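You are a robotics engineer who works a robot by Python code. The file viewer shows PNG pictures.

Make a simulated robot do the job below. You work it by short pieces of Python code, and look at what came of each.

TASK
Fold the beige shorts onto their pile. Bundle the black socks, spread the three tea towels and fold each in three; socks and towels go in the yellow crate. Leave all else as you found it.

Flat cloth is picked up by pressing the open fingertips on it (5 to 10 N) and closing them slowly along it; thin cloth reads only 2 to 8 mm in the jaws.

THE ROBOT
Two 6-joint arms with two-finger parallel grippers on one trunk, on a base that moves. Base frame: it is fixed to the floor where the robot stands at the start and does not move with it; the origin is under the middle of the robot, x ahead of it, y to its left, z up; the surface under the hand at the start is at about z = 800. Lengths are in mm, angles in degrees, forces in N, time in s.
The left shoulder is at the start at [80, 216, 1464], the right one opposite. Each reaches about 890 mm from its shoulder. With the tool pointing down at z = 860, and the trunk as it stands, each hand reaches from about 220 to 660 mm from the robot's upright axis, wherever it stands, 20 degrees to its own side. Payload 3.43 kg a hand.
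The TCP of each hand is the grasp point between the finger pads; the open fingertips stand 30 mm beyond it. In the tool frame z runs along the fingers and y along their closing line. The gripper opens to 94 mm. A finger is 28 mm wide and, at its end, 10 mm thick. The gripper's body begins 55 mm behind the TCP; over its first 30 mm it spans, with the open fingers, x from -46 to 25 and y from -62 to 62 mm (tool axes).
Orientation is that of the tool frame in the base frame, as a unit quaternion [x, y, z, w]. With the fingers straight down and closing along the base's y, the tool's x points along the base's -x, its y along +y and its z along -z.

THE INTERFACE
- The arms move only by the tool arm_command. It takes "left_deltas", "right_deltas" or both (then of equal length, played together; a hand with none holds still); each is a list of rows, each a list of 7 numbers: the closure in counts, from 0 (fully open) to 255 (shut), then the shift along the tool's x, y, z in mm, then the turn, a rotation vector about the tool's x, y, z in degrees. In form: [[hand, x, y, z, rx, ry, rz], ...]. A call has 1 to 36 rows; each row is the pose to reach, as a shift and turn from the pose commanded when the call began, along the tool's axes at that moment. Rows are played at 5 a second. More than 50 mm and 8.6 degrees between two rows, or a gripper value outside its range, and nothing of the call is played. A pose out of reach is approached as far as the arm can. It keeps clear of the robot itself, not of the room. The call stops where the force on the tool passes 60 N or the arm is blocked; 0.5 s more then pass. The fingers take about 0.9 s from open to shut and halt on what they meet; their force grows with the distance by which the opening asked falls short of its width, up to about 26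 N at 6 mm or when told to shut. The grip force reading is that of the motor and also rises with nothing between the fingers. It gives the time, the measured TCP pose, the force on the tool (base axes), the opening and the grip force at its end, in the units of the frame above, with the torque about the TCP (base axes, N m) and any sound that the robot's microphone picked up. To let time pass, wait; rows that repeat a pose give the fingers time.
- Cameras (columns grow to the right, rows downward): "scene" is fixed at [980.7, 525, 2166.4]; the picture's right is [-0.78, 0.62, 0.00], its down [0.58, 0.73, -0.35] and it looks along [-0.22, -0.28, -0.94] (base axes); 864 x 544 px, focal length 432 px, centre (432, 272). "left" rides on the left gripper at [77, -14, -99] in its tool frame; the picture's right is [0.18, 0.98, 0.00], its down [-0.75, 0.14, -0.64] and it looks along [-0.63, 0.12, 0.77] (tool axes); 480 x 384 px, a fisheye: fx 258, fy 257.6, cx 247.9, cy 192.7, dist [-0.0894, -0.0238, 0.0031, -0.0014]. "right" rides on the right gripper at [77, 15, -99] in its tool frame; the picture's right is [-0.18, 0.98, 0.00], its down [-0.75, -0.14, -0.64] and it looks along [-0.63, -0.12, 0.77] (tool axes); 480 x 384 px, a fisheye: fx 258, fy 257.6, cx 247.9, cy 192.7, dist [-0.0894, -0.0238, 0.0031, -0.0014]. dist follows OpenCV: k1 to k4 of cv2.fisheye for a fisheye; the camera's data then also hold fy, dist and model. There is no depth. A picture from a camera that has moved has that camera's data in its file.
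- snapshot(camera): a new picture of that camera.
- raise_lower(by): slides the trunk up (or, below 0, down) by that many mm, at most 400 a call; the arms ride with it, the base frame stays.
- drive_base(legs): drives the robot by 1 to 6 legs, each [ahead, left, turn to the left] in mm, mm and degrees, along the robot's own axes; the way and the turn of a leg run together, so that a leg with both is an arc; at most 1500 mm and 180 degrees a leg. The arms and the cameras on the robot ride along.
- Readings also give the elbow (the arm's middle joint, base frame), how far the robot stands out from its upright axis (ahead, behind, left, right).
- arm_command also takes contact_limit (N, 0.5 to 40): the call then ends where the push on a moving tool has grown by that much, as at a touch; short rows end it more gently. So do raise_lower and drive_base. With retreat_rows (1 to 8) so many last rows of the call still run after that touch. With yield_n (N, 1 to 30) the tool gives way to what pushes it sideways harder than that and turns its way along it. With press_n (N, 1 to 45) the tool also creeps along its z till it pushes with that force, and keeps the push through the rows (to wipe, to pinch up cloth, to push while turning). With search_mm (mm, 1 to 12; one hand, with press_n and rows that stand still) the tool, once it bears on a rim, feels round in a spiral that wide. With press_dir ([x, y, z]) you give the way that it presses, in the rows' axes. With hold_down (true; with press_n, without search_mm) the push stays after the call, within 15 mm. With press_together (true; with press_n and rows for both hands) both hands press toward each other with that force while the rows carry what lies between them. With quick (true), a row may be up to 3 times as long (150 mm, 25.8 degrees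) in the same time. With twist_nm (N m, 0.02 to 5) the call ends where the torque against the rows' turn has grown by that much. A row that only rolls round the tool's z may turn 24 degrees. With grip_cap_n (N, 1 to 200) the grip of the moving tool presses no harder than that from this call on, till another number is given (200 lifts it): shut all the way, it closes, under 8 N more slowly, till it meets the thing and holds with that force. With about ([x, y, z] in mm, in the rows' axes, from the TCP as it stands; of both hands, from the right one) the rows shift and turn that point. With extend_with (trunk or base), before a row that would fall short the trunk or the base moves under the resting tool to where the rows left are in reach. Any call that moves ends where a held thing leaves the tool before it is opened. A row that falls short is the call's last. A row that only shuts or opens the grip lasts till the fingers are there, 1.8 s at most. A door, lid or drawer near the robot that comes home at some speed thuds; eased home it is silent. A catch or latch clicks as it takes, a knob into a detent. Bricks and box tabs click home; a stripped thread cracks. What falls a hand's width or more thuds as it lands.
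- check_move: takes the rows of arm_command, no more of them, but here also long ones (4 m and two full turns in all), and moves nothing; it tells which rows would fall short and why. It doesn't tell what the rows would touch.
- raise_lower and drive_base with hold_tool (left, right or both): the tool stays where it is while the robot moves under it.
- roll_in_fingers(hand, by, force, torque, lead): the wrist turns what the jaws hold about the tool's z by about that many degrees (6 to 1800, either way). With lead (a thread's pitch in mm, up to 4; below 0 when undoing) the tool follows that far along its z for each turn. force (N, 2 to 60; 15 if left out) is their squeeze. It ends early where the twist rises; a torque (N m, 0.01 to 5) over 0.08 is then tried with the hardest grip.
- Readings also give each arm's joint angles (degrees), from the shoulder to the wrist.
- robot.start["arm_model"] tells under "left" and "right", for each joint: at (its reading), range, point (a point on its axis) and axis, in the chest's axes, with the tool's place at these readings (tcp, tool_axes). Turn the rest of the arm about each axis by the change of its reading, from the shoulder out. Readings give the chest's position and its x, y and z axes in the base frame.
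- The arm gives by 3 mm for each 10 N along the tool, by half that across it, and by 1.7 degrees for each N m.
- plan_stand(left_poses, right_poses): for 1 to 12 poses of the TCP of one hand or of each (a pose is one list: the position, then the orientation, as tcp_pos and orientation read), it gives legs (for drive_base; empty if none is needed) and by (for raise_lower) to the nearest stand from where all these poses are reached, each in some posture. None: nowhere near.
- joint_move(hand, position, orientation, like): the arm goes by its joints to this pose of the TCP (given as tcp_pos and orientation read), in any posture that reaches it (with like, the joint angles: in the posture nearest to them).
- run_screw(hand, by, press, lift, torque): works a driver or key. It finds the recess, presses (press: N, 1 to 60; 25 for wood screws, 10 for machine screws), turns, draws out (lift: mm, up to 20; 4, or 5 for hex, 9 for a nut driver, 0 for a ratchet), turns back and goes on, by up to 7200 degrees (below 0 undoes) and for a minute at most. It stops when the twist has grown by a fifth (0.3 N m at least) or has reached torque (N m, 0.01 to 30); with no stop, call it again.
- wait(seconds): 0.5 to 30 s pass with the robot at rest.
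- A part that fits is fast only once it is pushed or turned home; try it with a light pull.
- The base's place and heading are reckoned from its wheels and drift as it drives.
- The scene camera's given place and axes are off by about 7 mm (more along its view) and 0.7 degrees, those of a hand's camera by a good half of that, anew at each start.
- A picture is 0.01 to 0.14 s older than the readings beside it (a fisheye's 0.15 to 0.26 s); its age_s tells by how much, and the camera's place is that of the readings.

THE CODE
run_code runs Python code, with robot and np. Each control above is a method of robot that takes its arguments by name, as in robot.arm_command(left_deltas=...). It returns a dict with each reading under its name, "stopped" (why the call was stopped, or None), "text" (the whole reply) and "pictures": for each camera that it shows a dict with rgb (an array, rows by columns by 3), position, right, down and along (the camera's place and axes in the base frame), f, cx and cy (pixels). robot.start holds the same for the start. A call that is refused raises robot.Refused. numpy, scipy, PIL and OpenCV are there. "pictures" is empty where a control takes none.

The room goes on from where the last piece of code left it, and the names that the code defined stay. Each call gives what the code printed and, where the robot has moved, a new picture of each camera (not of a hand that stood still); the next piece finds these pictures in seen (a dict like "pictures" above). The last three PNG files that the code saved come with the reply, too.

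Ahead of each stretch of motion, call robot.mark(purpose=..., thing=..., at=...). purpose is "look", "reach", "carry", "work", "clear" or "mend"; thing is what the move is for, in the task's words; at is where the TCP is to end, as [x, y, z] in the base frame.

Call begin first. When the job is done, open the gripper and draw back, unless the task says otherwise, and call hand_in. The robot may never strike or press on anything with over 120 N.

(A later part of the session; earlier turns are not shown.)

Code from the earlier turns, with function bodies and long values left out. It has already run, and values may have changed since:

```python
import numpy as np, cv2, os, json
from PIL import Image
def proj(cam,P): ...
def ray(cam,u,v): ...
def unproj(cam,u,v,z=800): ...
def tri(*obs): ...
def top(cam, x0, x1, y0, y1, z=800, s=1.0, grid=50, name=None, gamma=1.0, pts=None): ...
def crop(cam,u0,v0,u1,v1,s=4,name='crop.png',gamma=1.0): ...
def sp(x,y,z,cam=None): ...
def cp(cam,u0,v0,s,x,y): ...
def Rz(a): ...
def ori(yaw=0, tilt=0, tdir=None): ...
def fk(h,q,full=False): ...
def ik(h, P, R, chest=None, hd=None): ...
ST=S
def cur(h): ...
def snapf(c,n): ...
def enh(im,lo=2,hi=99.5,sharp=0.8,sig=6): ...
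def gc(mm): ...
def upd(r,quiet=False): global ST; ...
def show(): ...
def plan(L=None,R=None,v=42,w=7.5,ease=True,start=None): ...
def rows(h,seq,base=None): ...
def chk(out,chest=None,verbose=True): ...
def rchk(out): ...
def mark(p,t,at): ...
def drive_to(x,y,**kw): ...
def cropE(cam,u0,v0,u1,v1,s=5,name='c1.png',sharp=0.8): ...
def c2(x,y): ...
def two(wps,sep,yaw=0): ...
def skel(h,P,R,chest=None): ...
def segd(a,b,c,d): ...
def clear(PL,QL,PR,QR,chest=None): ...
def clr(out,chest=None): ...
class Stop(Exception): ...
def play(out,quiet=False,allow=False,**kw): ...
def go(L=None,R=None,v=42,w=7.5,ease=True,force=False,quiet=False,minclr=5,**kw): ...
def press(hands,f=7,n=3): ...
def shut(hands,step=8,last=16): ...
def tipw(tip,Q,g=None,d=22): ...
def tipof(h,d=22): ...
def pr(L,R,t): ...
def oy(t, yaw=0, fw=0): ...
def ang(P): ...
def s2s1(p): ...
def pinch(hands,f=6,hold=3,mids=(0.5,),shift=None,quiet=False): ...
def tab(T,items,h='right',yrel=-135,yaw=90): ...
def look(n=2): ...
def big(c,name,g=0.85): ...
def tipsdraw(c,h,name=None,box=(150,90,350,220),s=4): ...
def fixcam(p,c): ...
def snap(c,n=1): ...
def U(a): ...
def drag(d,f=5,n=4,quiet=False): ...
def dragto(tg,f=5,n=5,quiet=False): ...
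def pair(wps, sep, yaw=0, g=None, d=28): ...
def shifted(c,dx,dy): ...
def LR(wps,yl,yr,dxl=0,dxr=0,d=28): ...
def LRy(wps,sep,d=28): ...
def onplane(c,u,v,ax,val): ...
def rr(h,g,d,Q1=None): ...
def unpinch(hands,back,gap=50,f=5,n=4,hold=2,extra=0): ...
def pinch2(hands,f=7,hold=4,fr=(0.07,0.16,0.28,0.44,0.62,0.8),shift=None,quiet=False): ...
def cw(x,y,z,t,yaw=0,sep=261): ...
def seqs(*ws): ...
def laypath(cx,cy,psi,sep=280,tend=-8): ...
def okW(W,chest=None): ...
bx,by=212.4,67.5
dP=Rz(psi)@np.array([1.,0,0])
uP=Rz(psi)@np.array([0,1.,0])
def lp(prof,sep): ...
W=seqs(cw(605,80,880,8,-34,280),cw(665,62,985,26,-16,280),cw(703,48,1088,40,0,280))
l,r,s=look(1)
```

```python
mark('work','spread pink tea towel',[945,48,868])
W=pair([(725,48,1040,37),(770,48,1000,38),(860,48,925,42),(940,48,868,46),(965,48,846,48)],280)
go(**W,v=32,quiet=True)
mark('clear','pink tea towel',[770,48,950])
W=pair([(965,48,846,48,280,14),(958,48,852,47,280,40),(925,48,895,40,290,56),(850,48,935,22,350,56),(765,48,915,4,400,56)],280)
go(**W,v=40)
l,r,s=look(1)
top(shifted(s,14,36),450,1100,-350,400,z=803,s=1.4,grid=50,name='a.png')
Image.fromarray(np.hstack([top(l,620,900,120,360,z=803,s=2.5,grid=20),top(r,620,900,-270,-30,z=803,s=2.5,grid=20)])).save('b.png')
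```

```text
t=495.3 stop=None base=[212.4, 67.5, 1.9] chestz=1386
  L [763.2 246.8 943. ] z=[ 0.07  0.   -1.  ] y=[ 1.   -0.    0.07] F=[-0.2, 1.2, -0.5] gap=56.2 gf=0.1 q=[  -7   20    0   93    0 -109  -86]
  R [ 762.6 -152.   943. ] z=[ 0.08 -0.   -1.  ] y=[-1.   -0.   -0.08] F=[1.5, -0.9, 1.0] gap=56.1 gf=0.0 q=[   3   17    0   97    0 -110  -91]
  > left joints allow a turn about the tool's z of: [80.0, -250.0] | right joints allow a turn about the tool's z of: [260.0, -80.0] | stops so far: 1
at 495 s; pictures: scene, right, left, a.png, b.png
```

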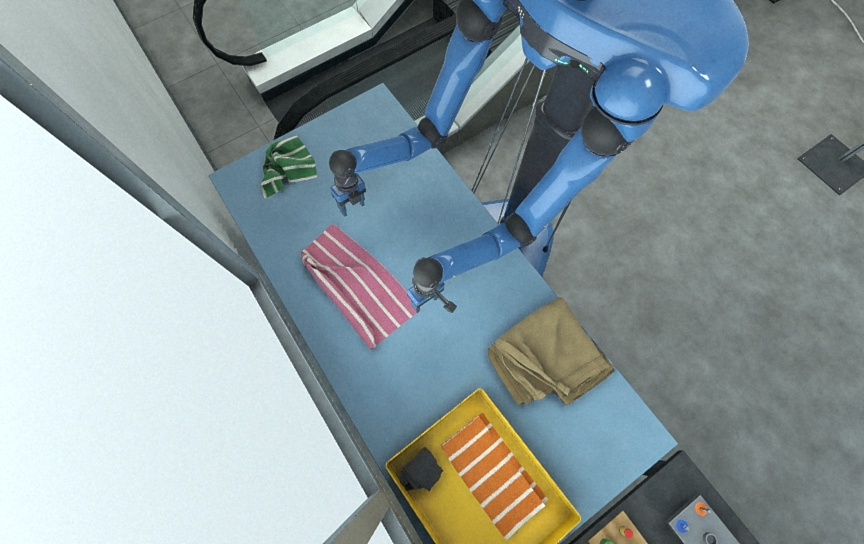

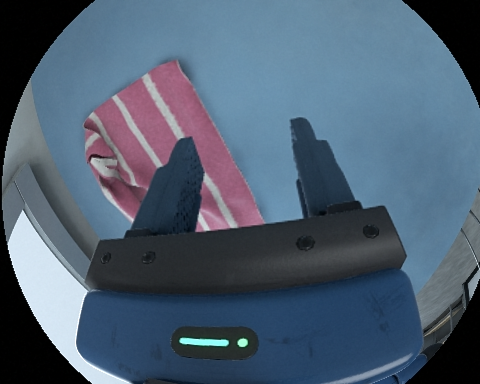

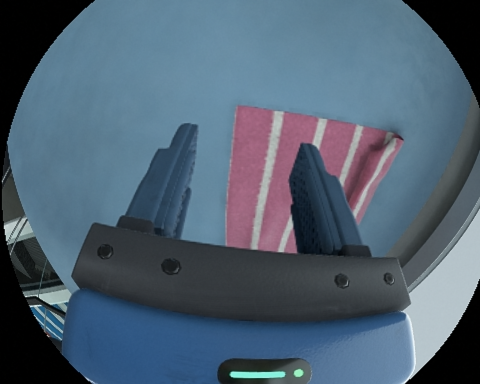

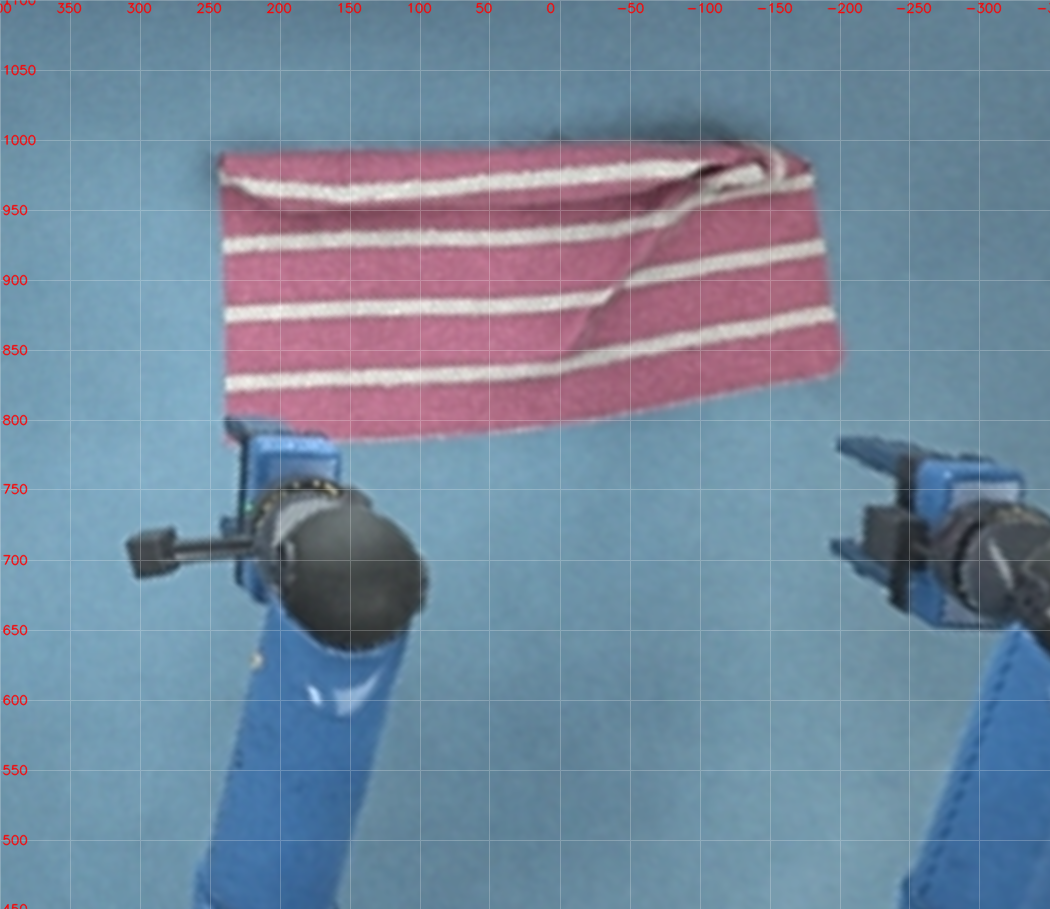

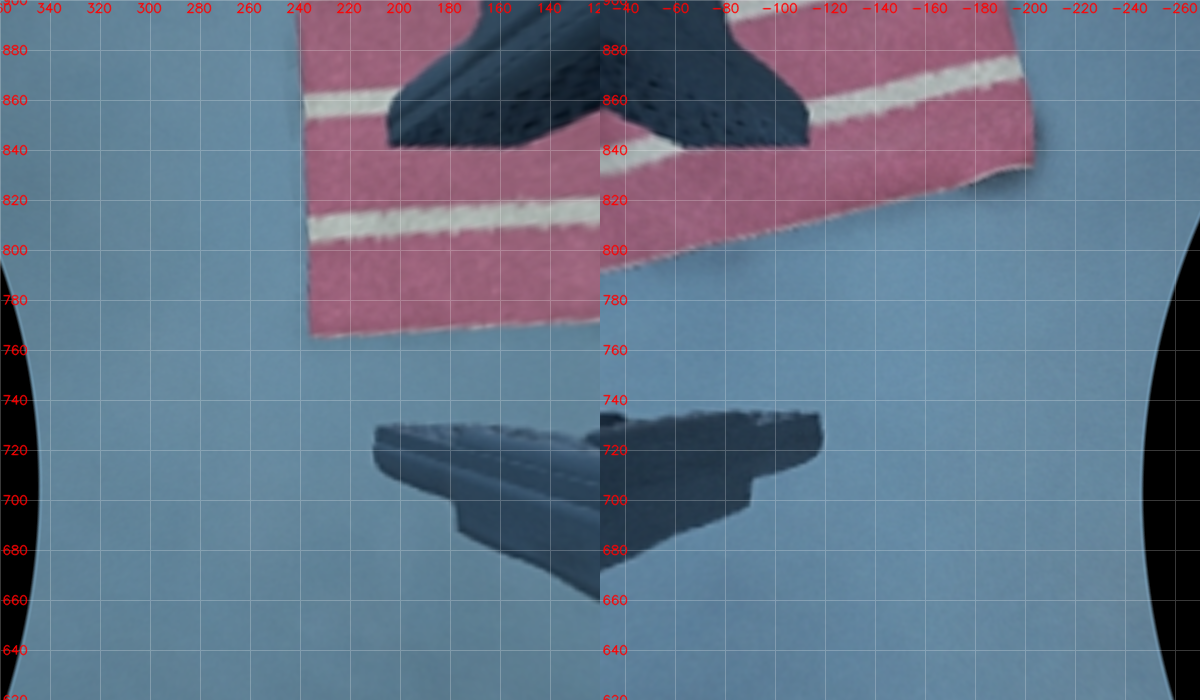

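```python
ch=np.array(ST['chest position'])
pL=np.array([798.7,222.7,834]); pR=np.array([858.4,-181.7,834])
for dz in (0,-15,-30):
    c2=ch+[0,0,dz]
    print(dz,ik('left',pL,ori(-87),c2),ik('right',pR,ori(104),c2))
def laypath(cx,cy,psi,sep=412):
    d=Rz(psi)@np.array([1.,0,0]); c=np.array([cx,cy,0.])
    prof=[(290,1095,42),(265,1060,40),(154,975,30),(39,885,13),(-14,842,0),(0,807,0),(-40,804,0)]
    return pair([(*(c+a*d)[:2],z,t) for a,z,t in prof],sep,psi)
for dz in (-20,):
  c2=ch+[0,0,dz]
  for psi in (-35,-40,40,35):
    for rx in (420,450,480):
      for ry in (-60,-10,40):
        ry_=ry*(1 if psi<0 else -1)
        c=np.array([bx+rx,by+ry_,0]); A=okW(laypath(c[0],c[1],psi),c2)
        d=Rz(psi)@np.array([1.,0,0]); u=Rz(psi)@np.array([0,1.,0])
        cc=c+74*u*(1 if psi<0 else -1)+77*d
        B=okW(pair([(cc[0],cc[1],804,0)],263,psi+(90 if psi<0 else -90)),c2)
        print(psi,rx,ry_,'lay ok',A[:,:2].all(),'q1',A[:,2:4].min(),'pitch',A[:,4:6].min(),'D',A[:,6:8].min(),A[:,6:8].max(),'clr',A[:,8].min(),'| crease',B[0].tolist())
```

```text
0 {'q1': -9, 'q2': 28, 'q4': 61, 'roll': 0, 'pitch': -89, 'spin': -80, 'D': 625, 'ok': True} {'q1': 5, 'q2': 38, 'q4': 43, 'roll': 0, 'pitch': -81, 'spin': 108, 'D': 661, 'ok': True}
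-15 {'q1': -9, 'q2': 28, 'q4': 64, 'roll': 0, 'pitch': -92, 'spin': -80, 'D': 616, 'ok': True} {'q1': 5, 'q2': 37, 'q4': 47, 'roll': 0, 'pitch': -85, 'spin': 108, 'D': 653, 'ok': True}
-30 {'q1': -9, 'q2': 27, 'q4': 67, 'roll': 0, 'pitch': -94, 'spin': -80, 'D': 608, 'ok': True} {'q1': 5, 'q2': 37, 'q4': 51, 'roll': 0, 'pitch': -88, 'spin': 108, 'D': 645, 'ok': True}
-35 420 -60 lay ok True q1 -20 pitch -107 D 314 614 clr 276 | crease [1, 1, -30, -8, -102, -86, 513, 646, 90]
-35 420 -10 lay ok True q1 -16 pitch -107 D 312 601 clr 255 | crease [1, 1, -23, -13, -102, -84, 497, 656, 106]
-35 420 40 lay ok True q1 -29 pitch -109 D 318 592 clr 227 | crease [1, 1, -16, -18, -103, -80, 486, 669, 120]
-35 450 -60 lay ok True q1 -19 pitch -108 D 338 642 clr 274 | crease [1, 1, -28, -7, -100, -79, 534, 672, 97]
-35 450 -10 lay ok True q1 -14 pitch -108 D 336 630 clr 254 | crease [1, 0, -22, -12, -101, -74, 518, 681, 116]
-35 450 40 lay ok True q1 -25 pitch -109 D 342 621 clr 228 | crease [1, 0, -15, -17, -102, -68, 508, 693, 124]
-35 480 -60 lay ok True q1 -18 pitch -109 D 363 671 clr 272 | crease [1, 0, -26, -7, -99, -68, 555, 698, 103]
-35 480 -10 lay ok True q1 -14 pitch -109 D 361 659 clr 253 | crease [1, 0, -20, -12, -100, -69, 541, 707, 113]
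-35 480 40 lay ok True q1 -22 pitch -110 D 367 650 clr 229 | crease [1, 0, -14, -16, -101, -69, 530, 719, 122]
-40 420 -60 lay ok True q1 -21 pitch -107 D 300 627 clr 262 | crease [1, 1, -29, -6, -101, -88, 518, 639, 99]
-40 420 -10 lay ok True q1 -21 pitch -109 D 300 612 clr 239 | crease [1, 1, -23, -11, -102, -86, 503, 647, 113]
-40 420 40 lay ok True q1 -34 pitch -112 D 308 602 clr 206 | crease [1, 1, -15, -16, -102, -83, 492, 658, 126]
-40 450 -60 lay ok True q1 -20 pitch -108 D 324 655 clr 260 | crease [1, 1, -28, -6, -100, -82, 539, 665, 102]
-40 450 -10 lay ok True q1 -18 pitch -108 D 323 641 clr 237 | crease [1, 1, -21, -11, -101, -79, 524, 672, 117]
-40 450 40 lay ok True q1 -29 pitch -110 D 331 631 clr 206 | crease [1, 0, -14, -15, -101, -71, 514, 683, 132]
-40 480 -60 lay ok False q1 -20 pitch -109 D 348 683 clr 258 | crease [1, 0, -26, -5, -98, -68, 561, 691, 111]
-40 480 -10 lay ok True q1 -15 pitch -109 D 348 670 clr 236 | crease [1, 0, -20, -10, -99, -68, 547, 698, 121]
-40 480 40 lay ok True q1 -26 pitch -110 D 355 660 clr 207 | crease [1, 0, -13, -14, -100, -69, 537, 709, 129]
40 420 60 lay ok True q1 -18 pitch -107 D 311 613 clr 264 | crease [1, 1, -10, -26, -85, -102, 651, 508, 98]
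40 420 10 lay ok True q1 -24 pitch -109 D 311 598 clr 240 | crease [1, 1, -15, -19, -83, -102, 659, 492, 113]
40 420 -40 lay ok True q1 -36 pitch -111 D 319 587 clr 208 | crease [1, 1, -20, -12, -79, -103, 671, 481, 126]
40 450 60 lay ok True q1 -17 pitch -108 D 335 641 clr 261 | crease [1, 1, -10, -24, -76, -101, 677, 528, 101]
40 450 10 lay ok True q1 -21 pitch -109 D 335 627 clr 239 | crease [0, 1, -14, -18, -68, -102, 685, 513, 116]
40 450 -40 lay ok True q1 -32 pitch -110 D 343 617 clr 208 | crease [0, 1, -19, -11, -68, -102, 696, 503, 131]
40 480 60 lay ok True q1 -16 pitch -109 D 360 669 clr 259 | crease [0, 1, -9, -23, -69, -99, 703, 550, 111]
40 480 10 lay ok True q1 -19 pitch -109 D 360 656 clr 238 | crease [0, 1, -14, -16, -69, -100, 711, 535, 120]
40 480 -40 lay ok True q1 -29 pitch -110 D 367 646 clr 209 | crease [0, 1, -18, -10, -69, -101, 722, 525, 129]
35 420 60 lay ok True q1 -16 pitch -108 D 325 600 clr 277 | crease [1, 1, -12, -27, -83, -102, 659, 502, 89]
35 420 10 lay ok True q1 -19 pitch -108 D 324 586 clr 256 | crease [1, 1, -17, -20, -80, -103, 668, 486, 105]
35 420 -40 lay ok True q1 -31 pitch -108 D 330 577 clr 229 | crease [0, 1, -21, -12, -74, -103, 681, 475, 120]
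35 450 60 lay ok True q1 -15 pitch -109 D 349 628 clr 275 | crease [0, 1, -11, -25, -68, -101, 685, 523, 96]
35 450 10 lay ok True q1 -17 pitch -109 D 348 615 clr 255 | crease [0, 1, -16, -18, -68, -102, 694, 507, 115]
35 450 -40 lay ok True q1 -28 pitch -109 D 354 606 clr 230 | crease [0, 1, -20, -11, -69, -102, 706, 497, 124]
35 480 60 lay ok True q1 -14 pitch -110 D 375 656 clr 273 | crease [0, 1, -11, -23, -69, -100, 711, 544, 103]
35 480 10 lay ok True q1 -15 pitch -110 D 374 644 clr 254 | crease [0, 1, -15, -17, -69, -101, 719, 529, 112]
35 480 -40 lay ok True q1 -25 pitch -110 D 379 636 clr 230 | crease [0, 1, -20, -10, -70, -101, 731, 519, 122]
at 495 s; pictures: none, as the robot has not moved
```

```python
mark('reach','pink tea towel',pR.tolist())
go(L=[(pL+[-4,2,32],ori(-87),53),(pL,ori(-87),53)],R=[(pR+[-8,3,32],ori(103),53),(pR,ori(104),53)],v=[40,22],quiet=True)
l,r,s=look(1)
show()
Image.fromarray(np.hstack([top(l,720,900,140,300,z=803,s=4,grid=20),top(r,770,950,-260,-100,z=803,s=4,grid=20)])).save('a.png')
```

```text
t=497.0 stop=None base=[212.4, 67.5, 1.9] chestz=1386
  L [798.5 223.3 833.6] z=[-0. -0. -1.] y=[ 1.    0.06 -0.  ] F=[-0.6, -0.3, 0.6] gap=53.2 gf=0.0 q=[ -9  28   0  61   0 -89 -80]
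  R [ 858.  -182.   832.7] z=[-0.01  0.   -1.  ] y=[-0.97 -0.24  0.01] F=[-0.3, -0.2, 1.7] gap=53.1 gf=0.1 q=[   6   39    0   42    0  -81 -107]
  > left joints allow a turn about the tool's z of: [90.0, -250.0] | right joints allow a turn about the tool's z of: [280.0, -60.0] | stops so far: 1
at 497 s; pictures: scene, right, left, a.png
```

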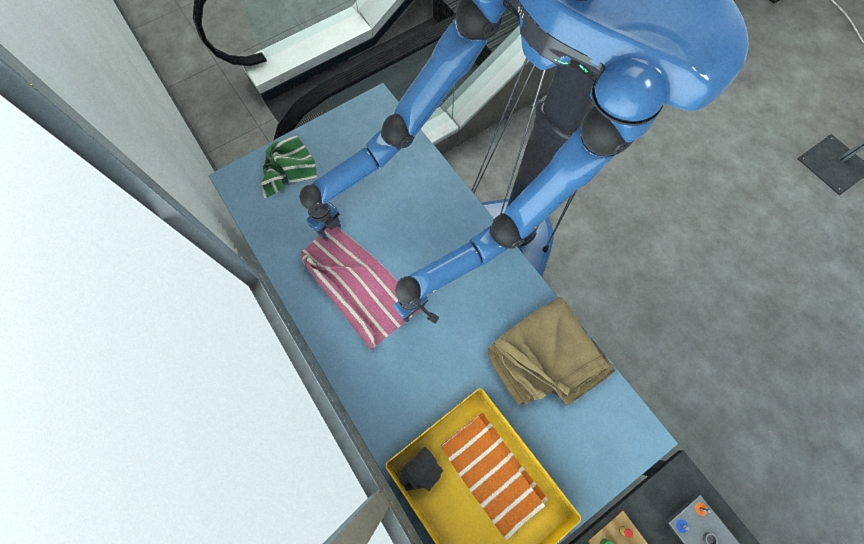

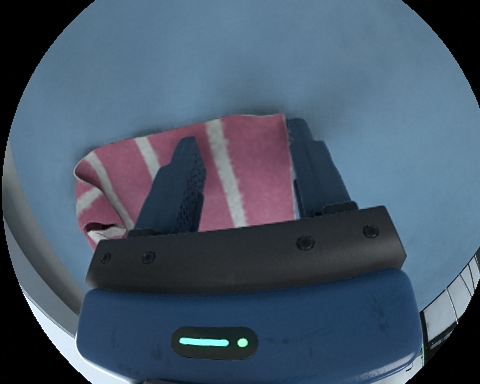

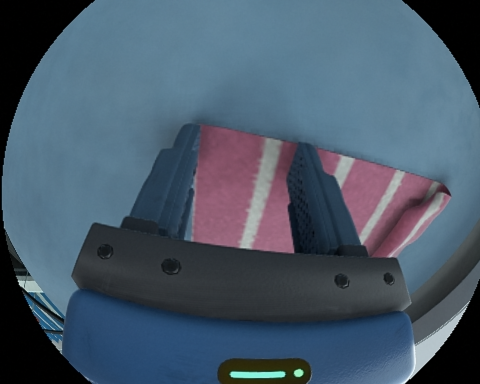

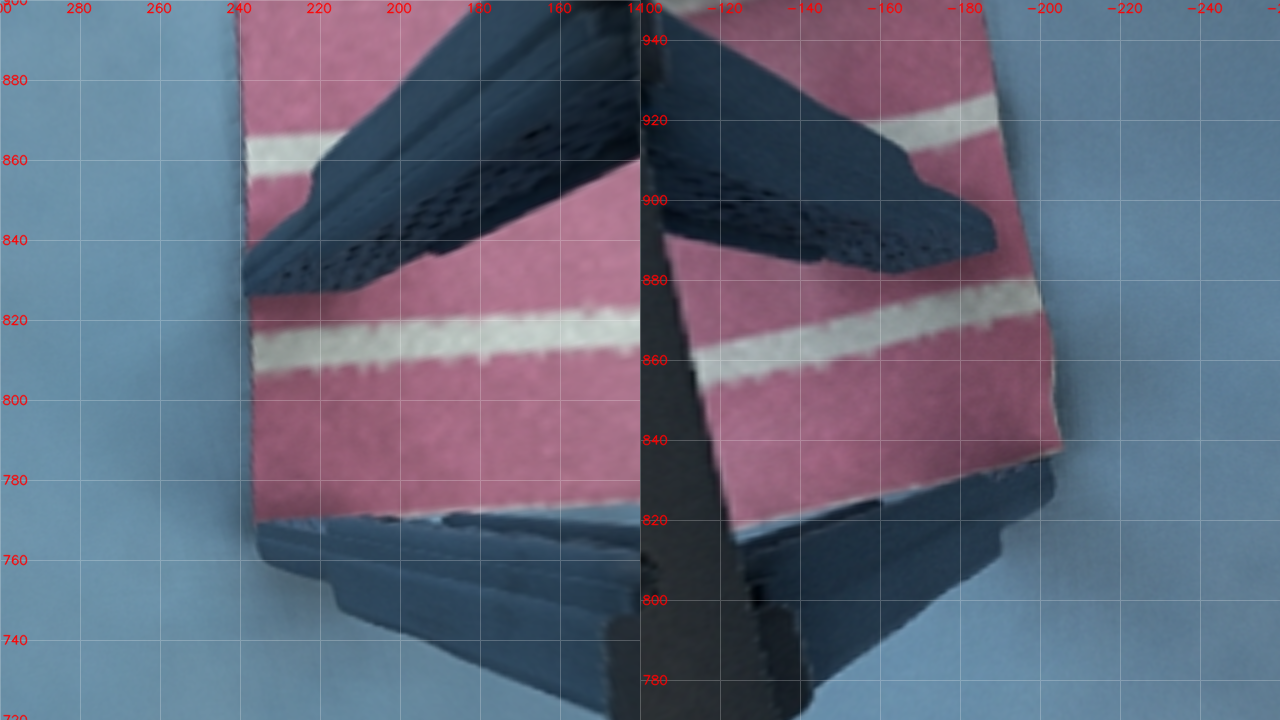

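```python
pL=np.array([807.5,223.0,835]); pR=np.array([867.3,-180.5,835])
go(L=[(pL+[-6,0,9],None,None),(pL+[0,0,8],None,None),(pL,None,None)],R=[(pR+[-7,-2,11],None,None),(pR+[0,0,10],None,None),(pR,None,None)],v=12,ease=False,quiet=True)
l,r,s=look(1)
Image.fromarray(np.hstack([top(l,720,900,140,300,z=803,s=4,grid=20),top(r,770,950,-260,-100,z=803,s=4,grid=20)])).save('a.png')
show()
```

```text
t=498.2 stop=None base=[212.4, 67.5, 1.9] chestz=1386
  L [807.7 223.1 835.1] z=[-0. -0. -1.] y=[ 1.    0.06 -0.  ] F=[-2.3, 1.4, 0.8] gap=53.2 gf=0.0 q=[ -8  30   0  58   0 -88 -80]
  R [ 866.4 -180.5  835.1] z=[-0.01  0.   -1.  ] y=[-0.97 -0.24  0.  ] F=[-0.4, -1.5, 0.4] gap=53.1 gf=0.1 q=[   5   41    0   38    0  -79 -107]
  > left joints allow a turn about the tool's z of: [90.0, -250.0] | right joints allow a turn about the tool's z of: [280.0, -60.0] | stops so far: 1
at 498 s; pictures: scene, right, left, a.png
```

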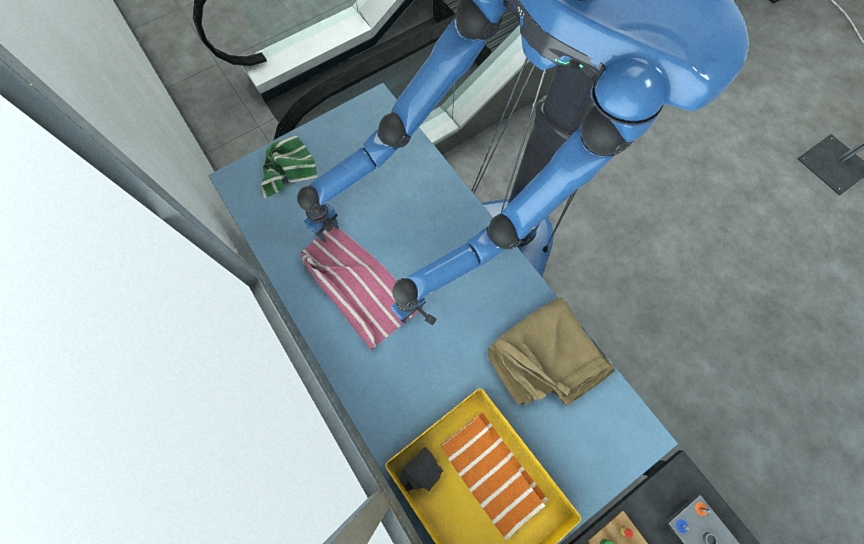

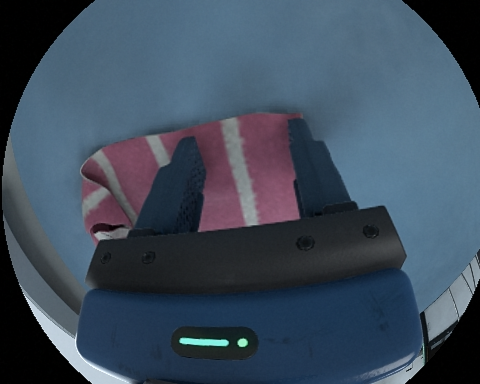

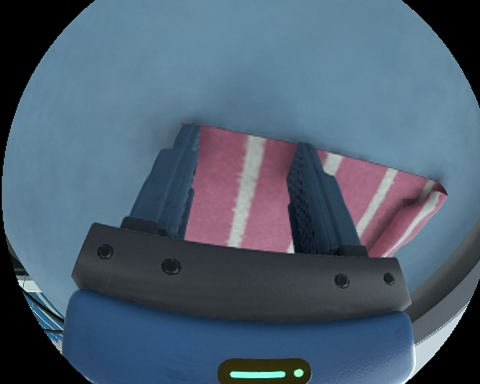

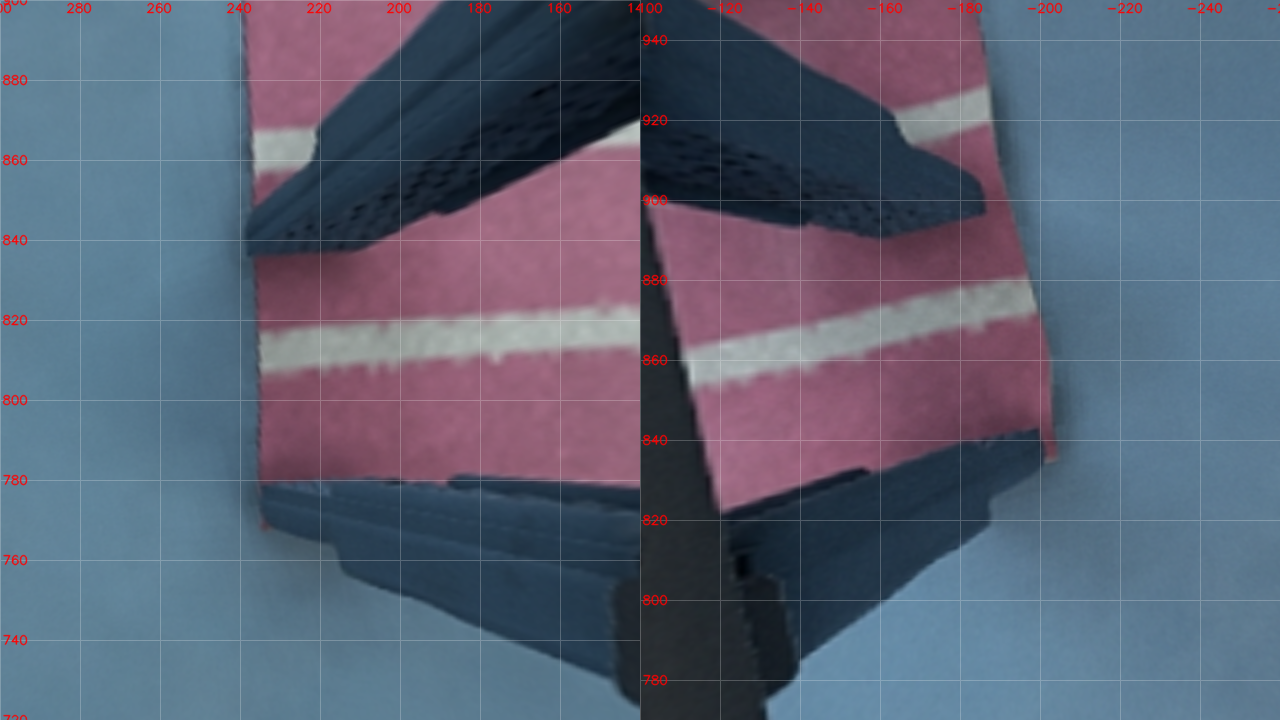

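```python
pinch2(['left','right'],f=7,shift={'left':(-6,0),'right':(-6,-1.5)})
l,r,s=look(1)
Image.fromarray(np.hstack([cv2.resize(l['rgb'],None,fx=1.7,fy=1.7,interpolation=cv2.INTER_CUBIC),cv2.resize(r['rgb'],None,fx=1.7,fy=1.7,interpolation=cv2.INTER_CUBIC)])).save('b.png')
```

```text
t=507.3 stop=None base=[212.4, 67.4, 1.9] chestz=1386
  L [802.2 222.6 831.6] z=[ 0. -0. -1.] y=[ 1.    0.06 -0.  ] F=[-1.1, 0.2, 7.0] gap=2.9 gf=6.0 q=[ -9  29   0  58   0 -87 -80]
  R [ 861.4 -181.9  831.8] z=[ 0. -0. -1.] y=[-0.97 -0.24 -0.  ] F=[0.8, 0.9, 6.2] gap=3.1 gf=4.3 q=[   6   40    0   39    0  -79 -107]
  > left joints allow a turn about the tool's z of: [90.0, -250.0] | right joints allow a turn about the tool's z of: [280.0, -60.0] | stops so far: 1
at 507 s; pictures: scene, right, left, b.png
```

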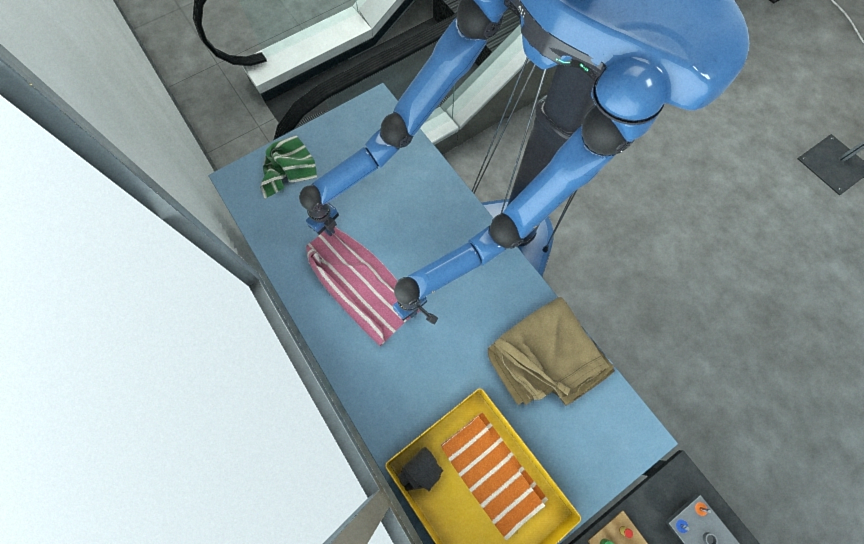

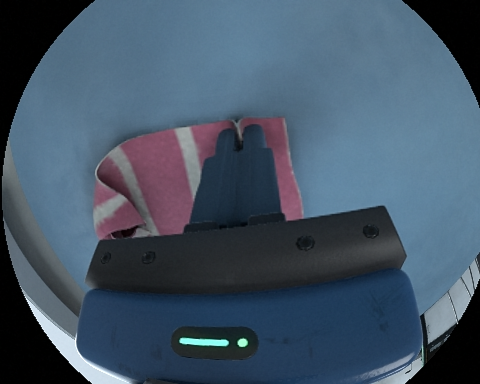

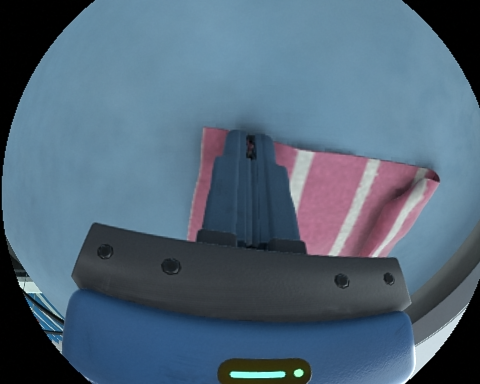

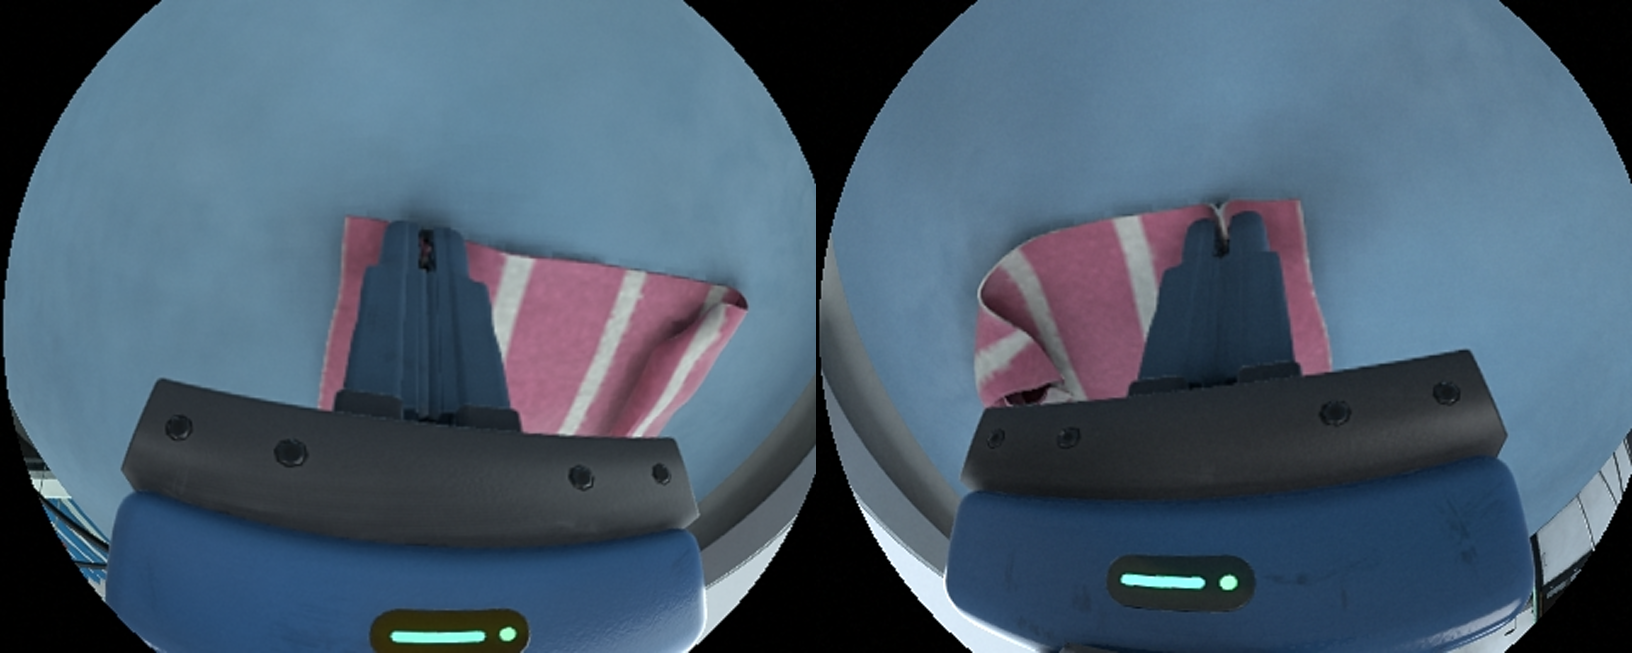

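```python
cP=np.array([627.,57,0])
st=cP+292*dP
mark('work','spread pink tea towel',[st[0],st[1],1110])
W=seqs(cw(836,14,865,8,5,409),cw(846,-45,1000,26,-14,410),cw(st[0],st[1],1100,43,-40,410))
go(**W,v=36,w=7,quiet=True)
l,r,s=look(1)
show()
Image.fromarray(cv2.resize(s['rgb'][130:330,270:500],None,fx=4.5,fy=4.5,interpolation=cv2.INTER_CUBIC)).save('a.png')
Image.fromarray(np.hstack([cv2.resize(l['rgb'],None,fx=1.7,fy=1.7,interpolation=cv2.INTER_CUBIC),cv2.resize(r['rgb'],None,fx=1.7,fy=1.7,interpolation=cv2.INTER_CUBIC)])).save('b.png')
```

```text
t=510.5 stop=None base=[212.4, 67.5, 1.9] chestz=1386
  L [ 967.9   37.5 1115.6] z=[ 0.52 -0.44 -0.73] y=[ 0.56 -0.47  0.68] F=[2.4, -2.0, 0.4] gap=2.9 gf=6.1 q=[ -17   48    0   66   17  -75 -113]
  R [ 706.6 -276.4 1117.7] z=[ 0.52 -0.44 -0.74] y=[-0.57  0.47 -0.68] F=[2.8, -1.3, 0.9] gap=3.0 gf=3.3 q=[  10    8    0  136  -22 -105  -71]
  > left joints allow a turn about the tool's z of: [50.0, -280.0] | right joints allow a turn about the tool's z of: [240.0, -100.0] | stops so far: 1
at 511 s; pictures: scene, right, left, a.png, b.png
```

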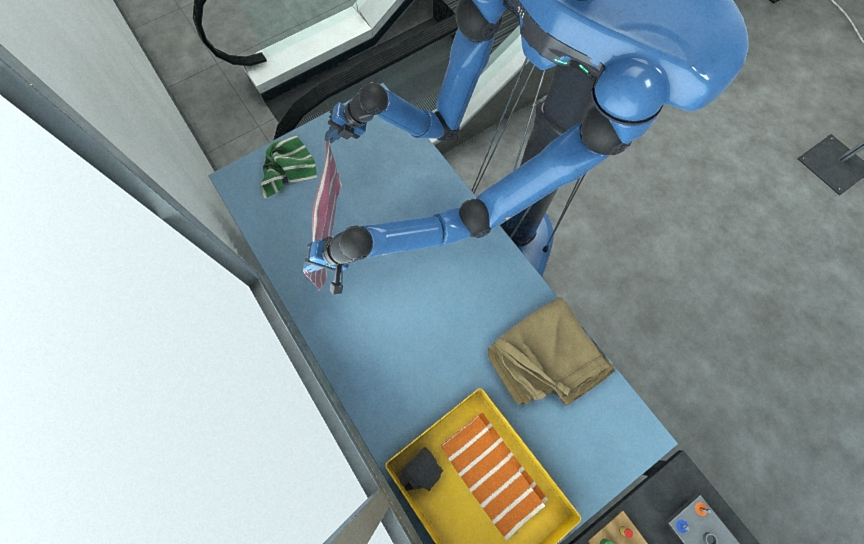

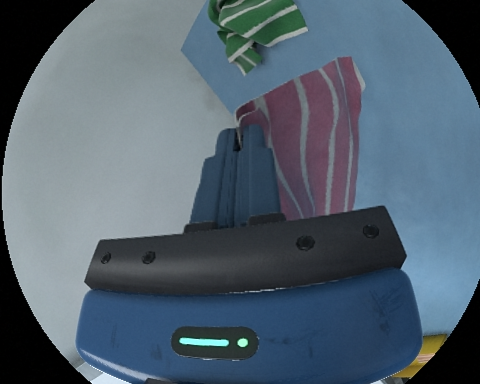

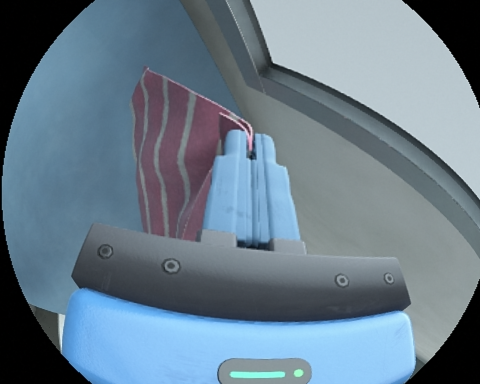

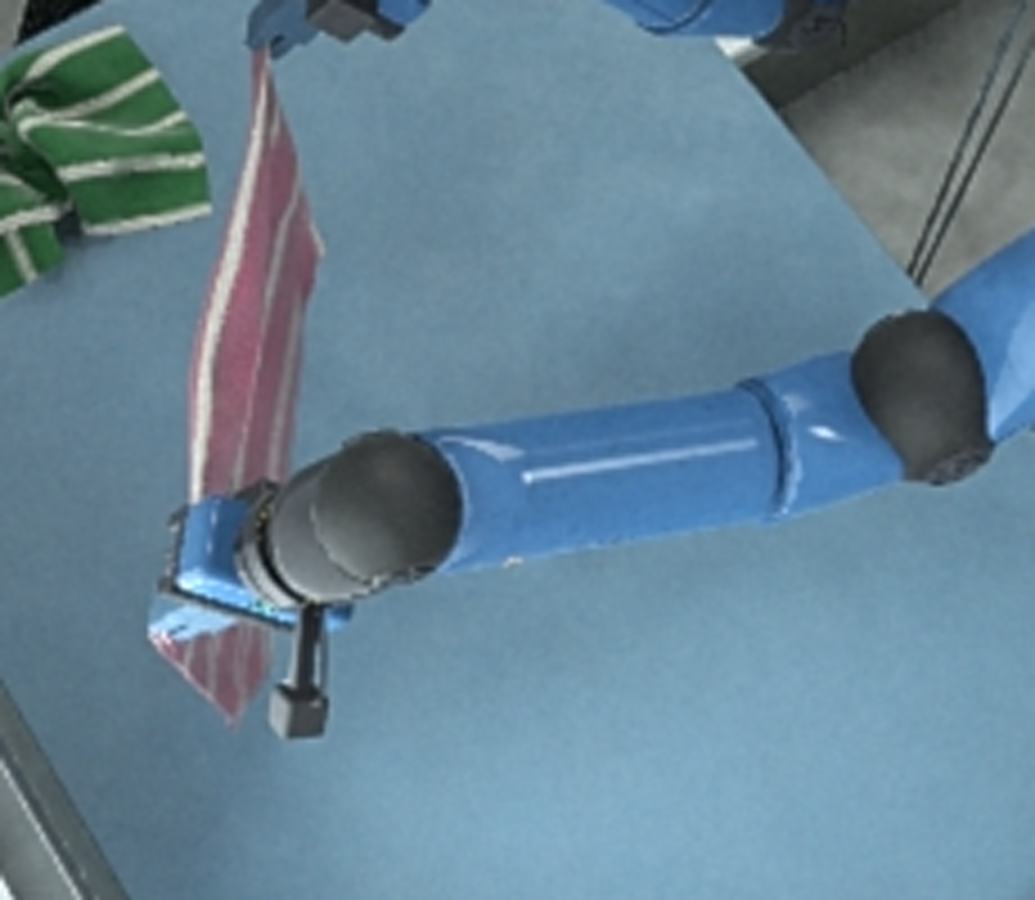

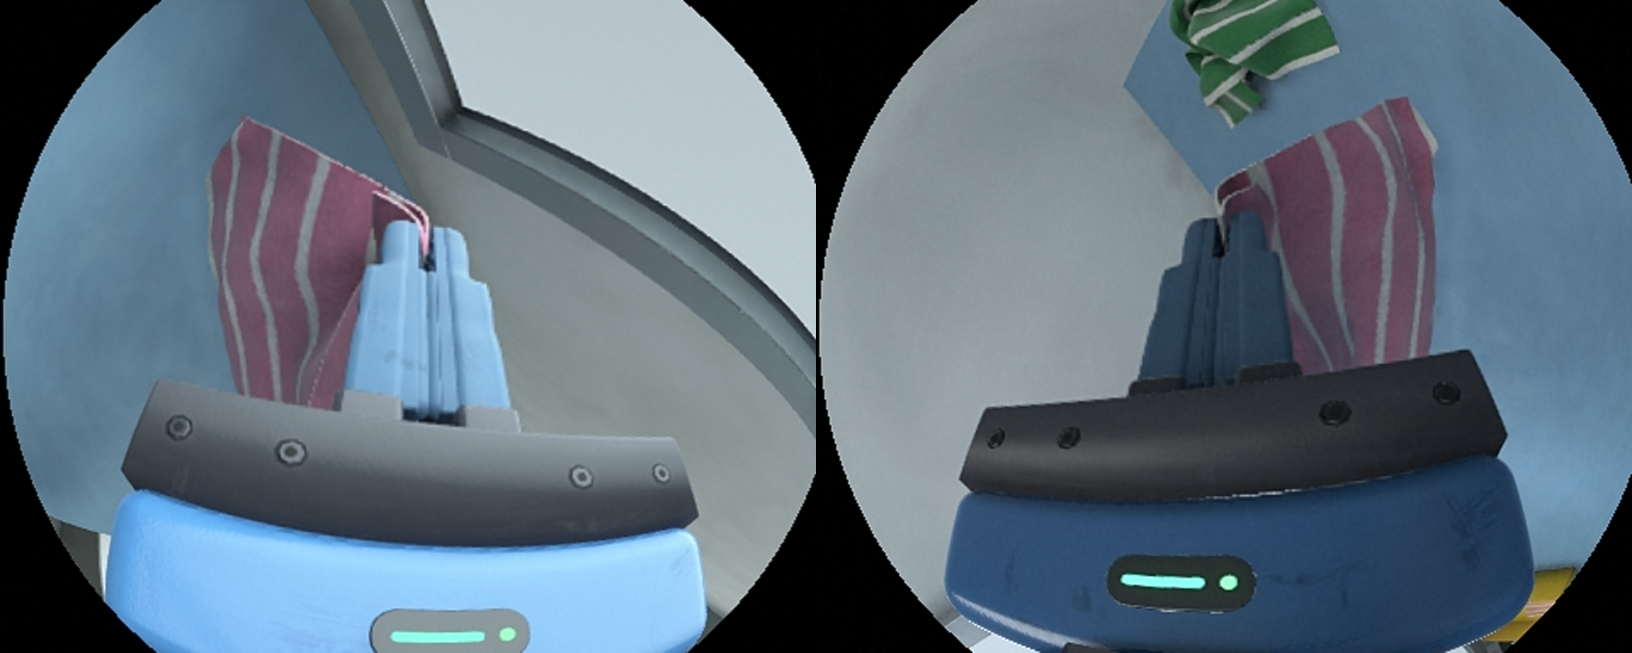

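```python
l,r,s=look(4)
def enh(im,g=0.6): return (255*(im/255.)**g).astype(np.uint8)
A=cv2.resize(enh(l['rgb'][50:250,110:270]),None,fx=5,fy=5,interpolation=cv2.INTER_CUBIC)
B=cv2.resize(enh(r['rgb'][35:235,225:385]),None,fx=5,fy=5,interpolation=cv2.INTER_CUBIC)
Image.fromarray(np.hstack([A,B])).save('a.png')
# plane of the hanging towel: intersect rays
def onv(cam,u,v,p0,n):
    d=ray(cam,u,v); c=np.array(cam['position']); return c+d*((p0-c)@n)/(d@n)
p0=np.array([st[0],st[1],1100])
for nm,cam,pts in (('l',l,[(144,69),(124,104),(126,150),(141,232),(190,92),(162,80),(139,82)]),('r',r,[(347,57),(364,84),(361,150),(352,210),(298,80),(320,70),(337,60)])):
    for u,v in pts:
        P=onv(cam,u,v,p0,dP); print(nm,(u,v),P.round(),round((P-p0)@uP))
```

```text
l (144, 69) [993.  39. 935.] 222
l (124, 104) [953.  -9. 864.] 159
l (126, 150) [906. -65. 866.] 86
l (141, 232) [ 805. -185.  889.] -72
l (190, 92) [ 994.   40. 1030.] 223
l (162, 80) [992.  38. 982.] 220
l (139, 82) [982.  26. 922.] 204
r (347, 57) [ 701. -309.  941.] -233
r (364, 84) [ 728. -277.  889.] -190
r (361, 150) [ 787. -206.  898.] -99
r (352, 210) [ 852. -129.  912.] 2
r (298, 80) [ 703. -307. 1038.] -230
r (320, 70) [ 702. -307. 1003.] -231
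r (337, 60) [ 700. -310.  967.] -234
at 514 s; pictures: a.png
```

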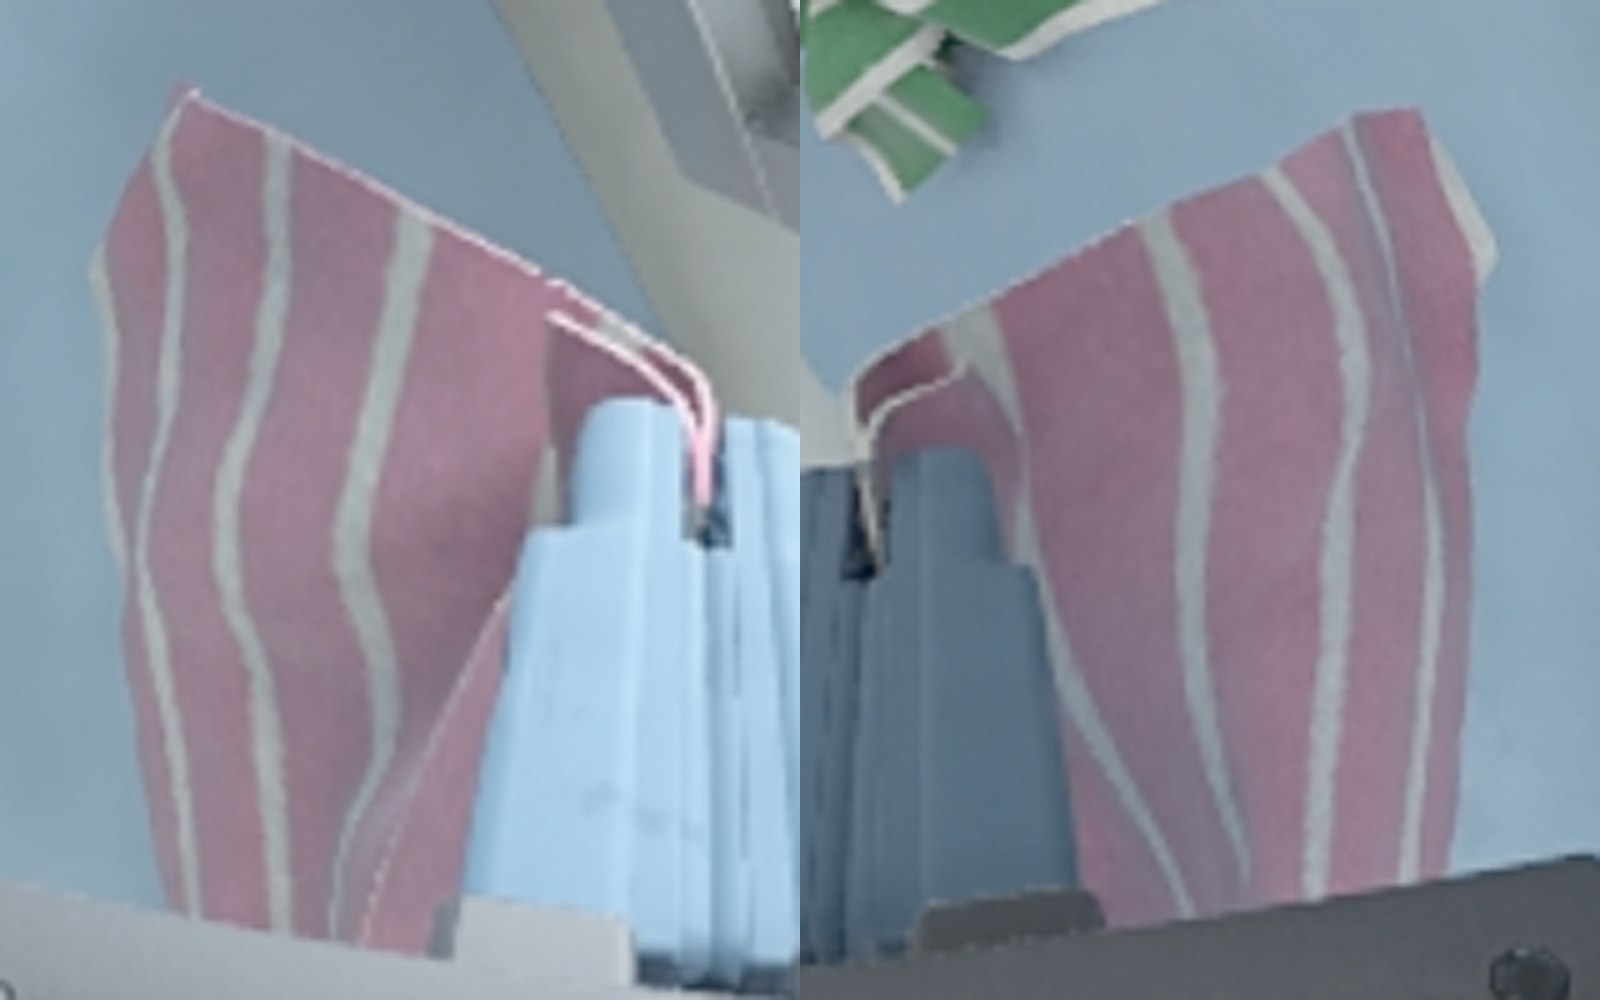

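```python
s=snap('scene',6); s2=shifted(s,14,36)
for nm,o in (('Wr',((s2,341.6,185.6),(r,364,84))),('Wl',((s2,322.2,291.6),(l,147,68)))):
    P,e=tri(*o); print(nm,P.round(),np.round(e,1),'a',round((P-p0)@dP),'u',round((P-p0)@uP))
print('tips', [ (cur(h)[0]+28*cur(h)[1][:,2]).round() for h in ('left','right')], [proj(s2,cur(h)[0]+28*cur(h)[1][:,2]).round(1) for h in ('left','right')])
Image.fromarray(cv2.resize(enh(s['rgb'][130:305,295:360],0.8),None,fx=7,fy=7,interpolation=cv2.INTER_CUBIC)).save('a.png')
```

```text
Wr [ 738. -274.  861.] [3.4 3.4] a 5 u -182
Wl [1002.   25.  899.] [3. 3.] a 16 u 217
tips [array([ 983.,   25., 1095.]), array([ 721., -289., 1097.])] [array([310.5, 263.6]), array([326.9, 136.6])]
at 514 s; pictures: a.png
```

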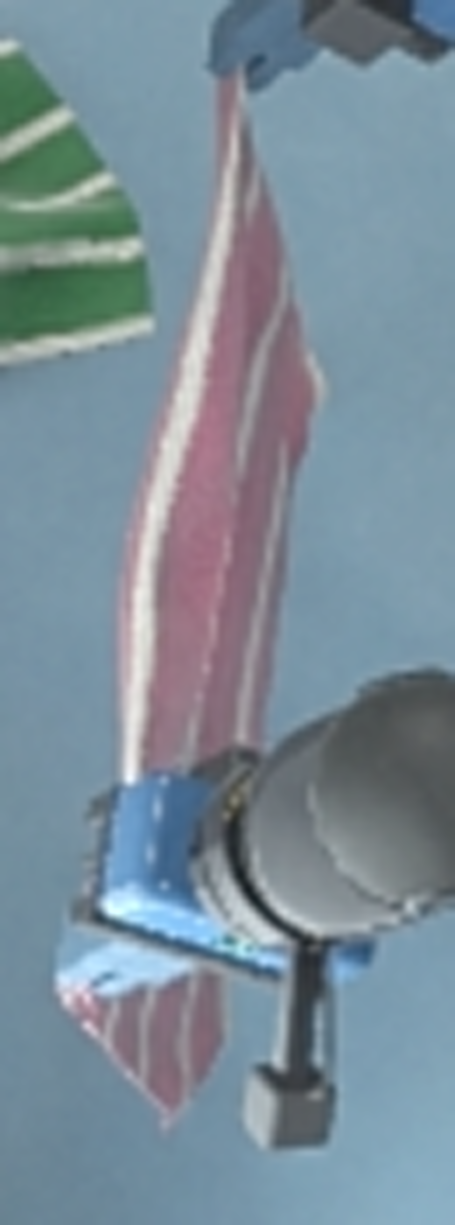

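```python
mark('work','shake out pink tea towel',cur('left')[0].tolist())
seq=[(-30,12),(-50,22),(15,8),(35,-5),(-30,14),(-50,24),(0,10),(0,10)]
kw={h+'_deltas':[rr(h,None,dP*a+[0,0,z]) for a,z in seq] for h in ('left','right')}
print(robot.check_move(**kw)['text'][:300])
upd(robot.arm_command(**kw,quick=True),True)
upd(robot.wait(seconds=1.0))
l,r,s=look(2)
A=cv2.resize(enh(l['rgb'][30:250,90:270]),None,fx=4.4,fy=4.4,interpolation=cv2.INTER_CUBIC)
B=cv2.resize(enh(r['rgb'][20:240,225:405]),None,fx=4.4,fy=4.4,interpolation=cv2.INTER_CUBIC)
Image.fromarray(np.hstack([A,B])).save('a.png')
```

```text
every row is in reach
t=517.6 stop=None base=[212.4, 67.5, 1.9] chestz=1386
  L [ 969.3   36.2 1124.5] z=[ 0.52 -0.44 -0.74] y=[ 0.56 -0.47  0.68] F=[3.1, 0.5, -1.0] gap=2.9 gf=6.0 q=[ -17   49    0   66   17  -76 -113]
  R [ 708.3 -277.7 1126.4] z=[ 0.52 -0.43 -0.74] y=[-0.57  0.47 -0.67] F=[1.6, -1.0, 0.9] gap=3.0 gf=3.5 q=[  10   10    0  136  -22 -107  -72]
  > stops so far: 1
at 518 s; pictures: scene, right, left, a.png
```

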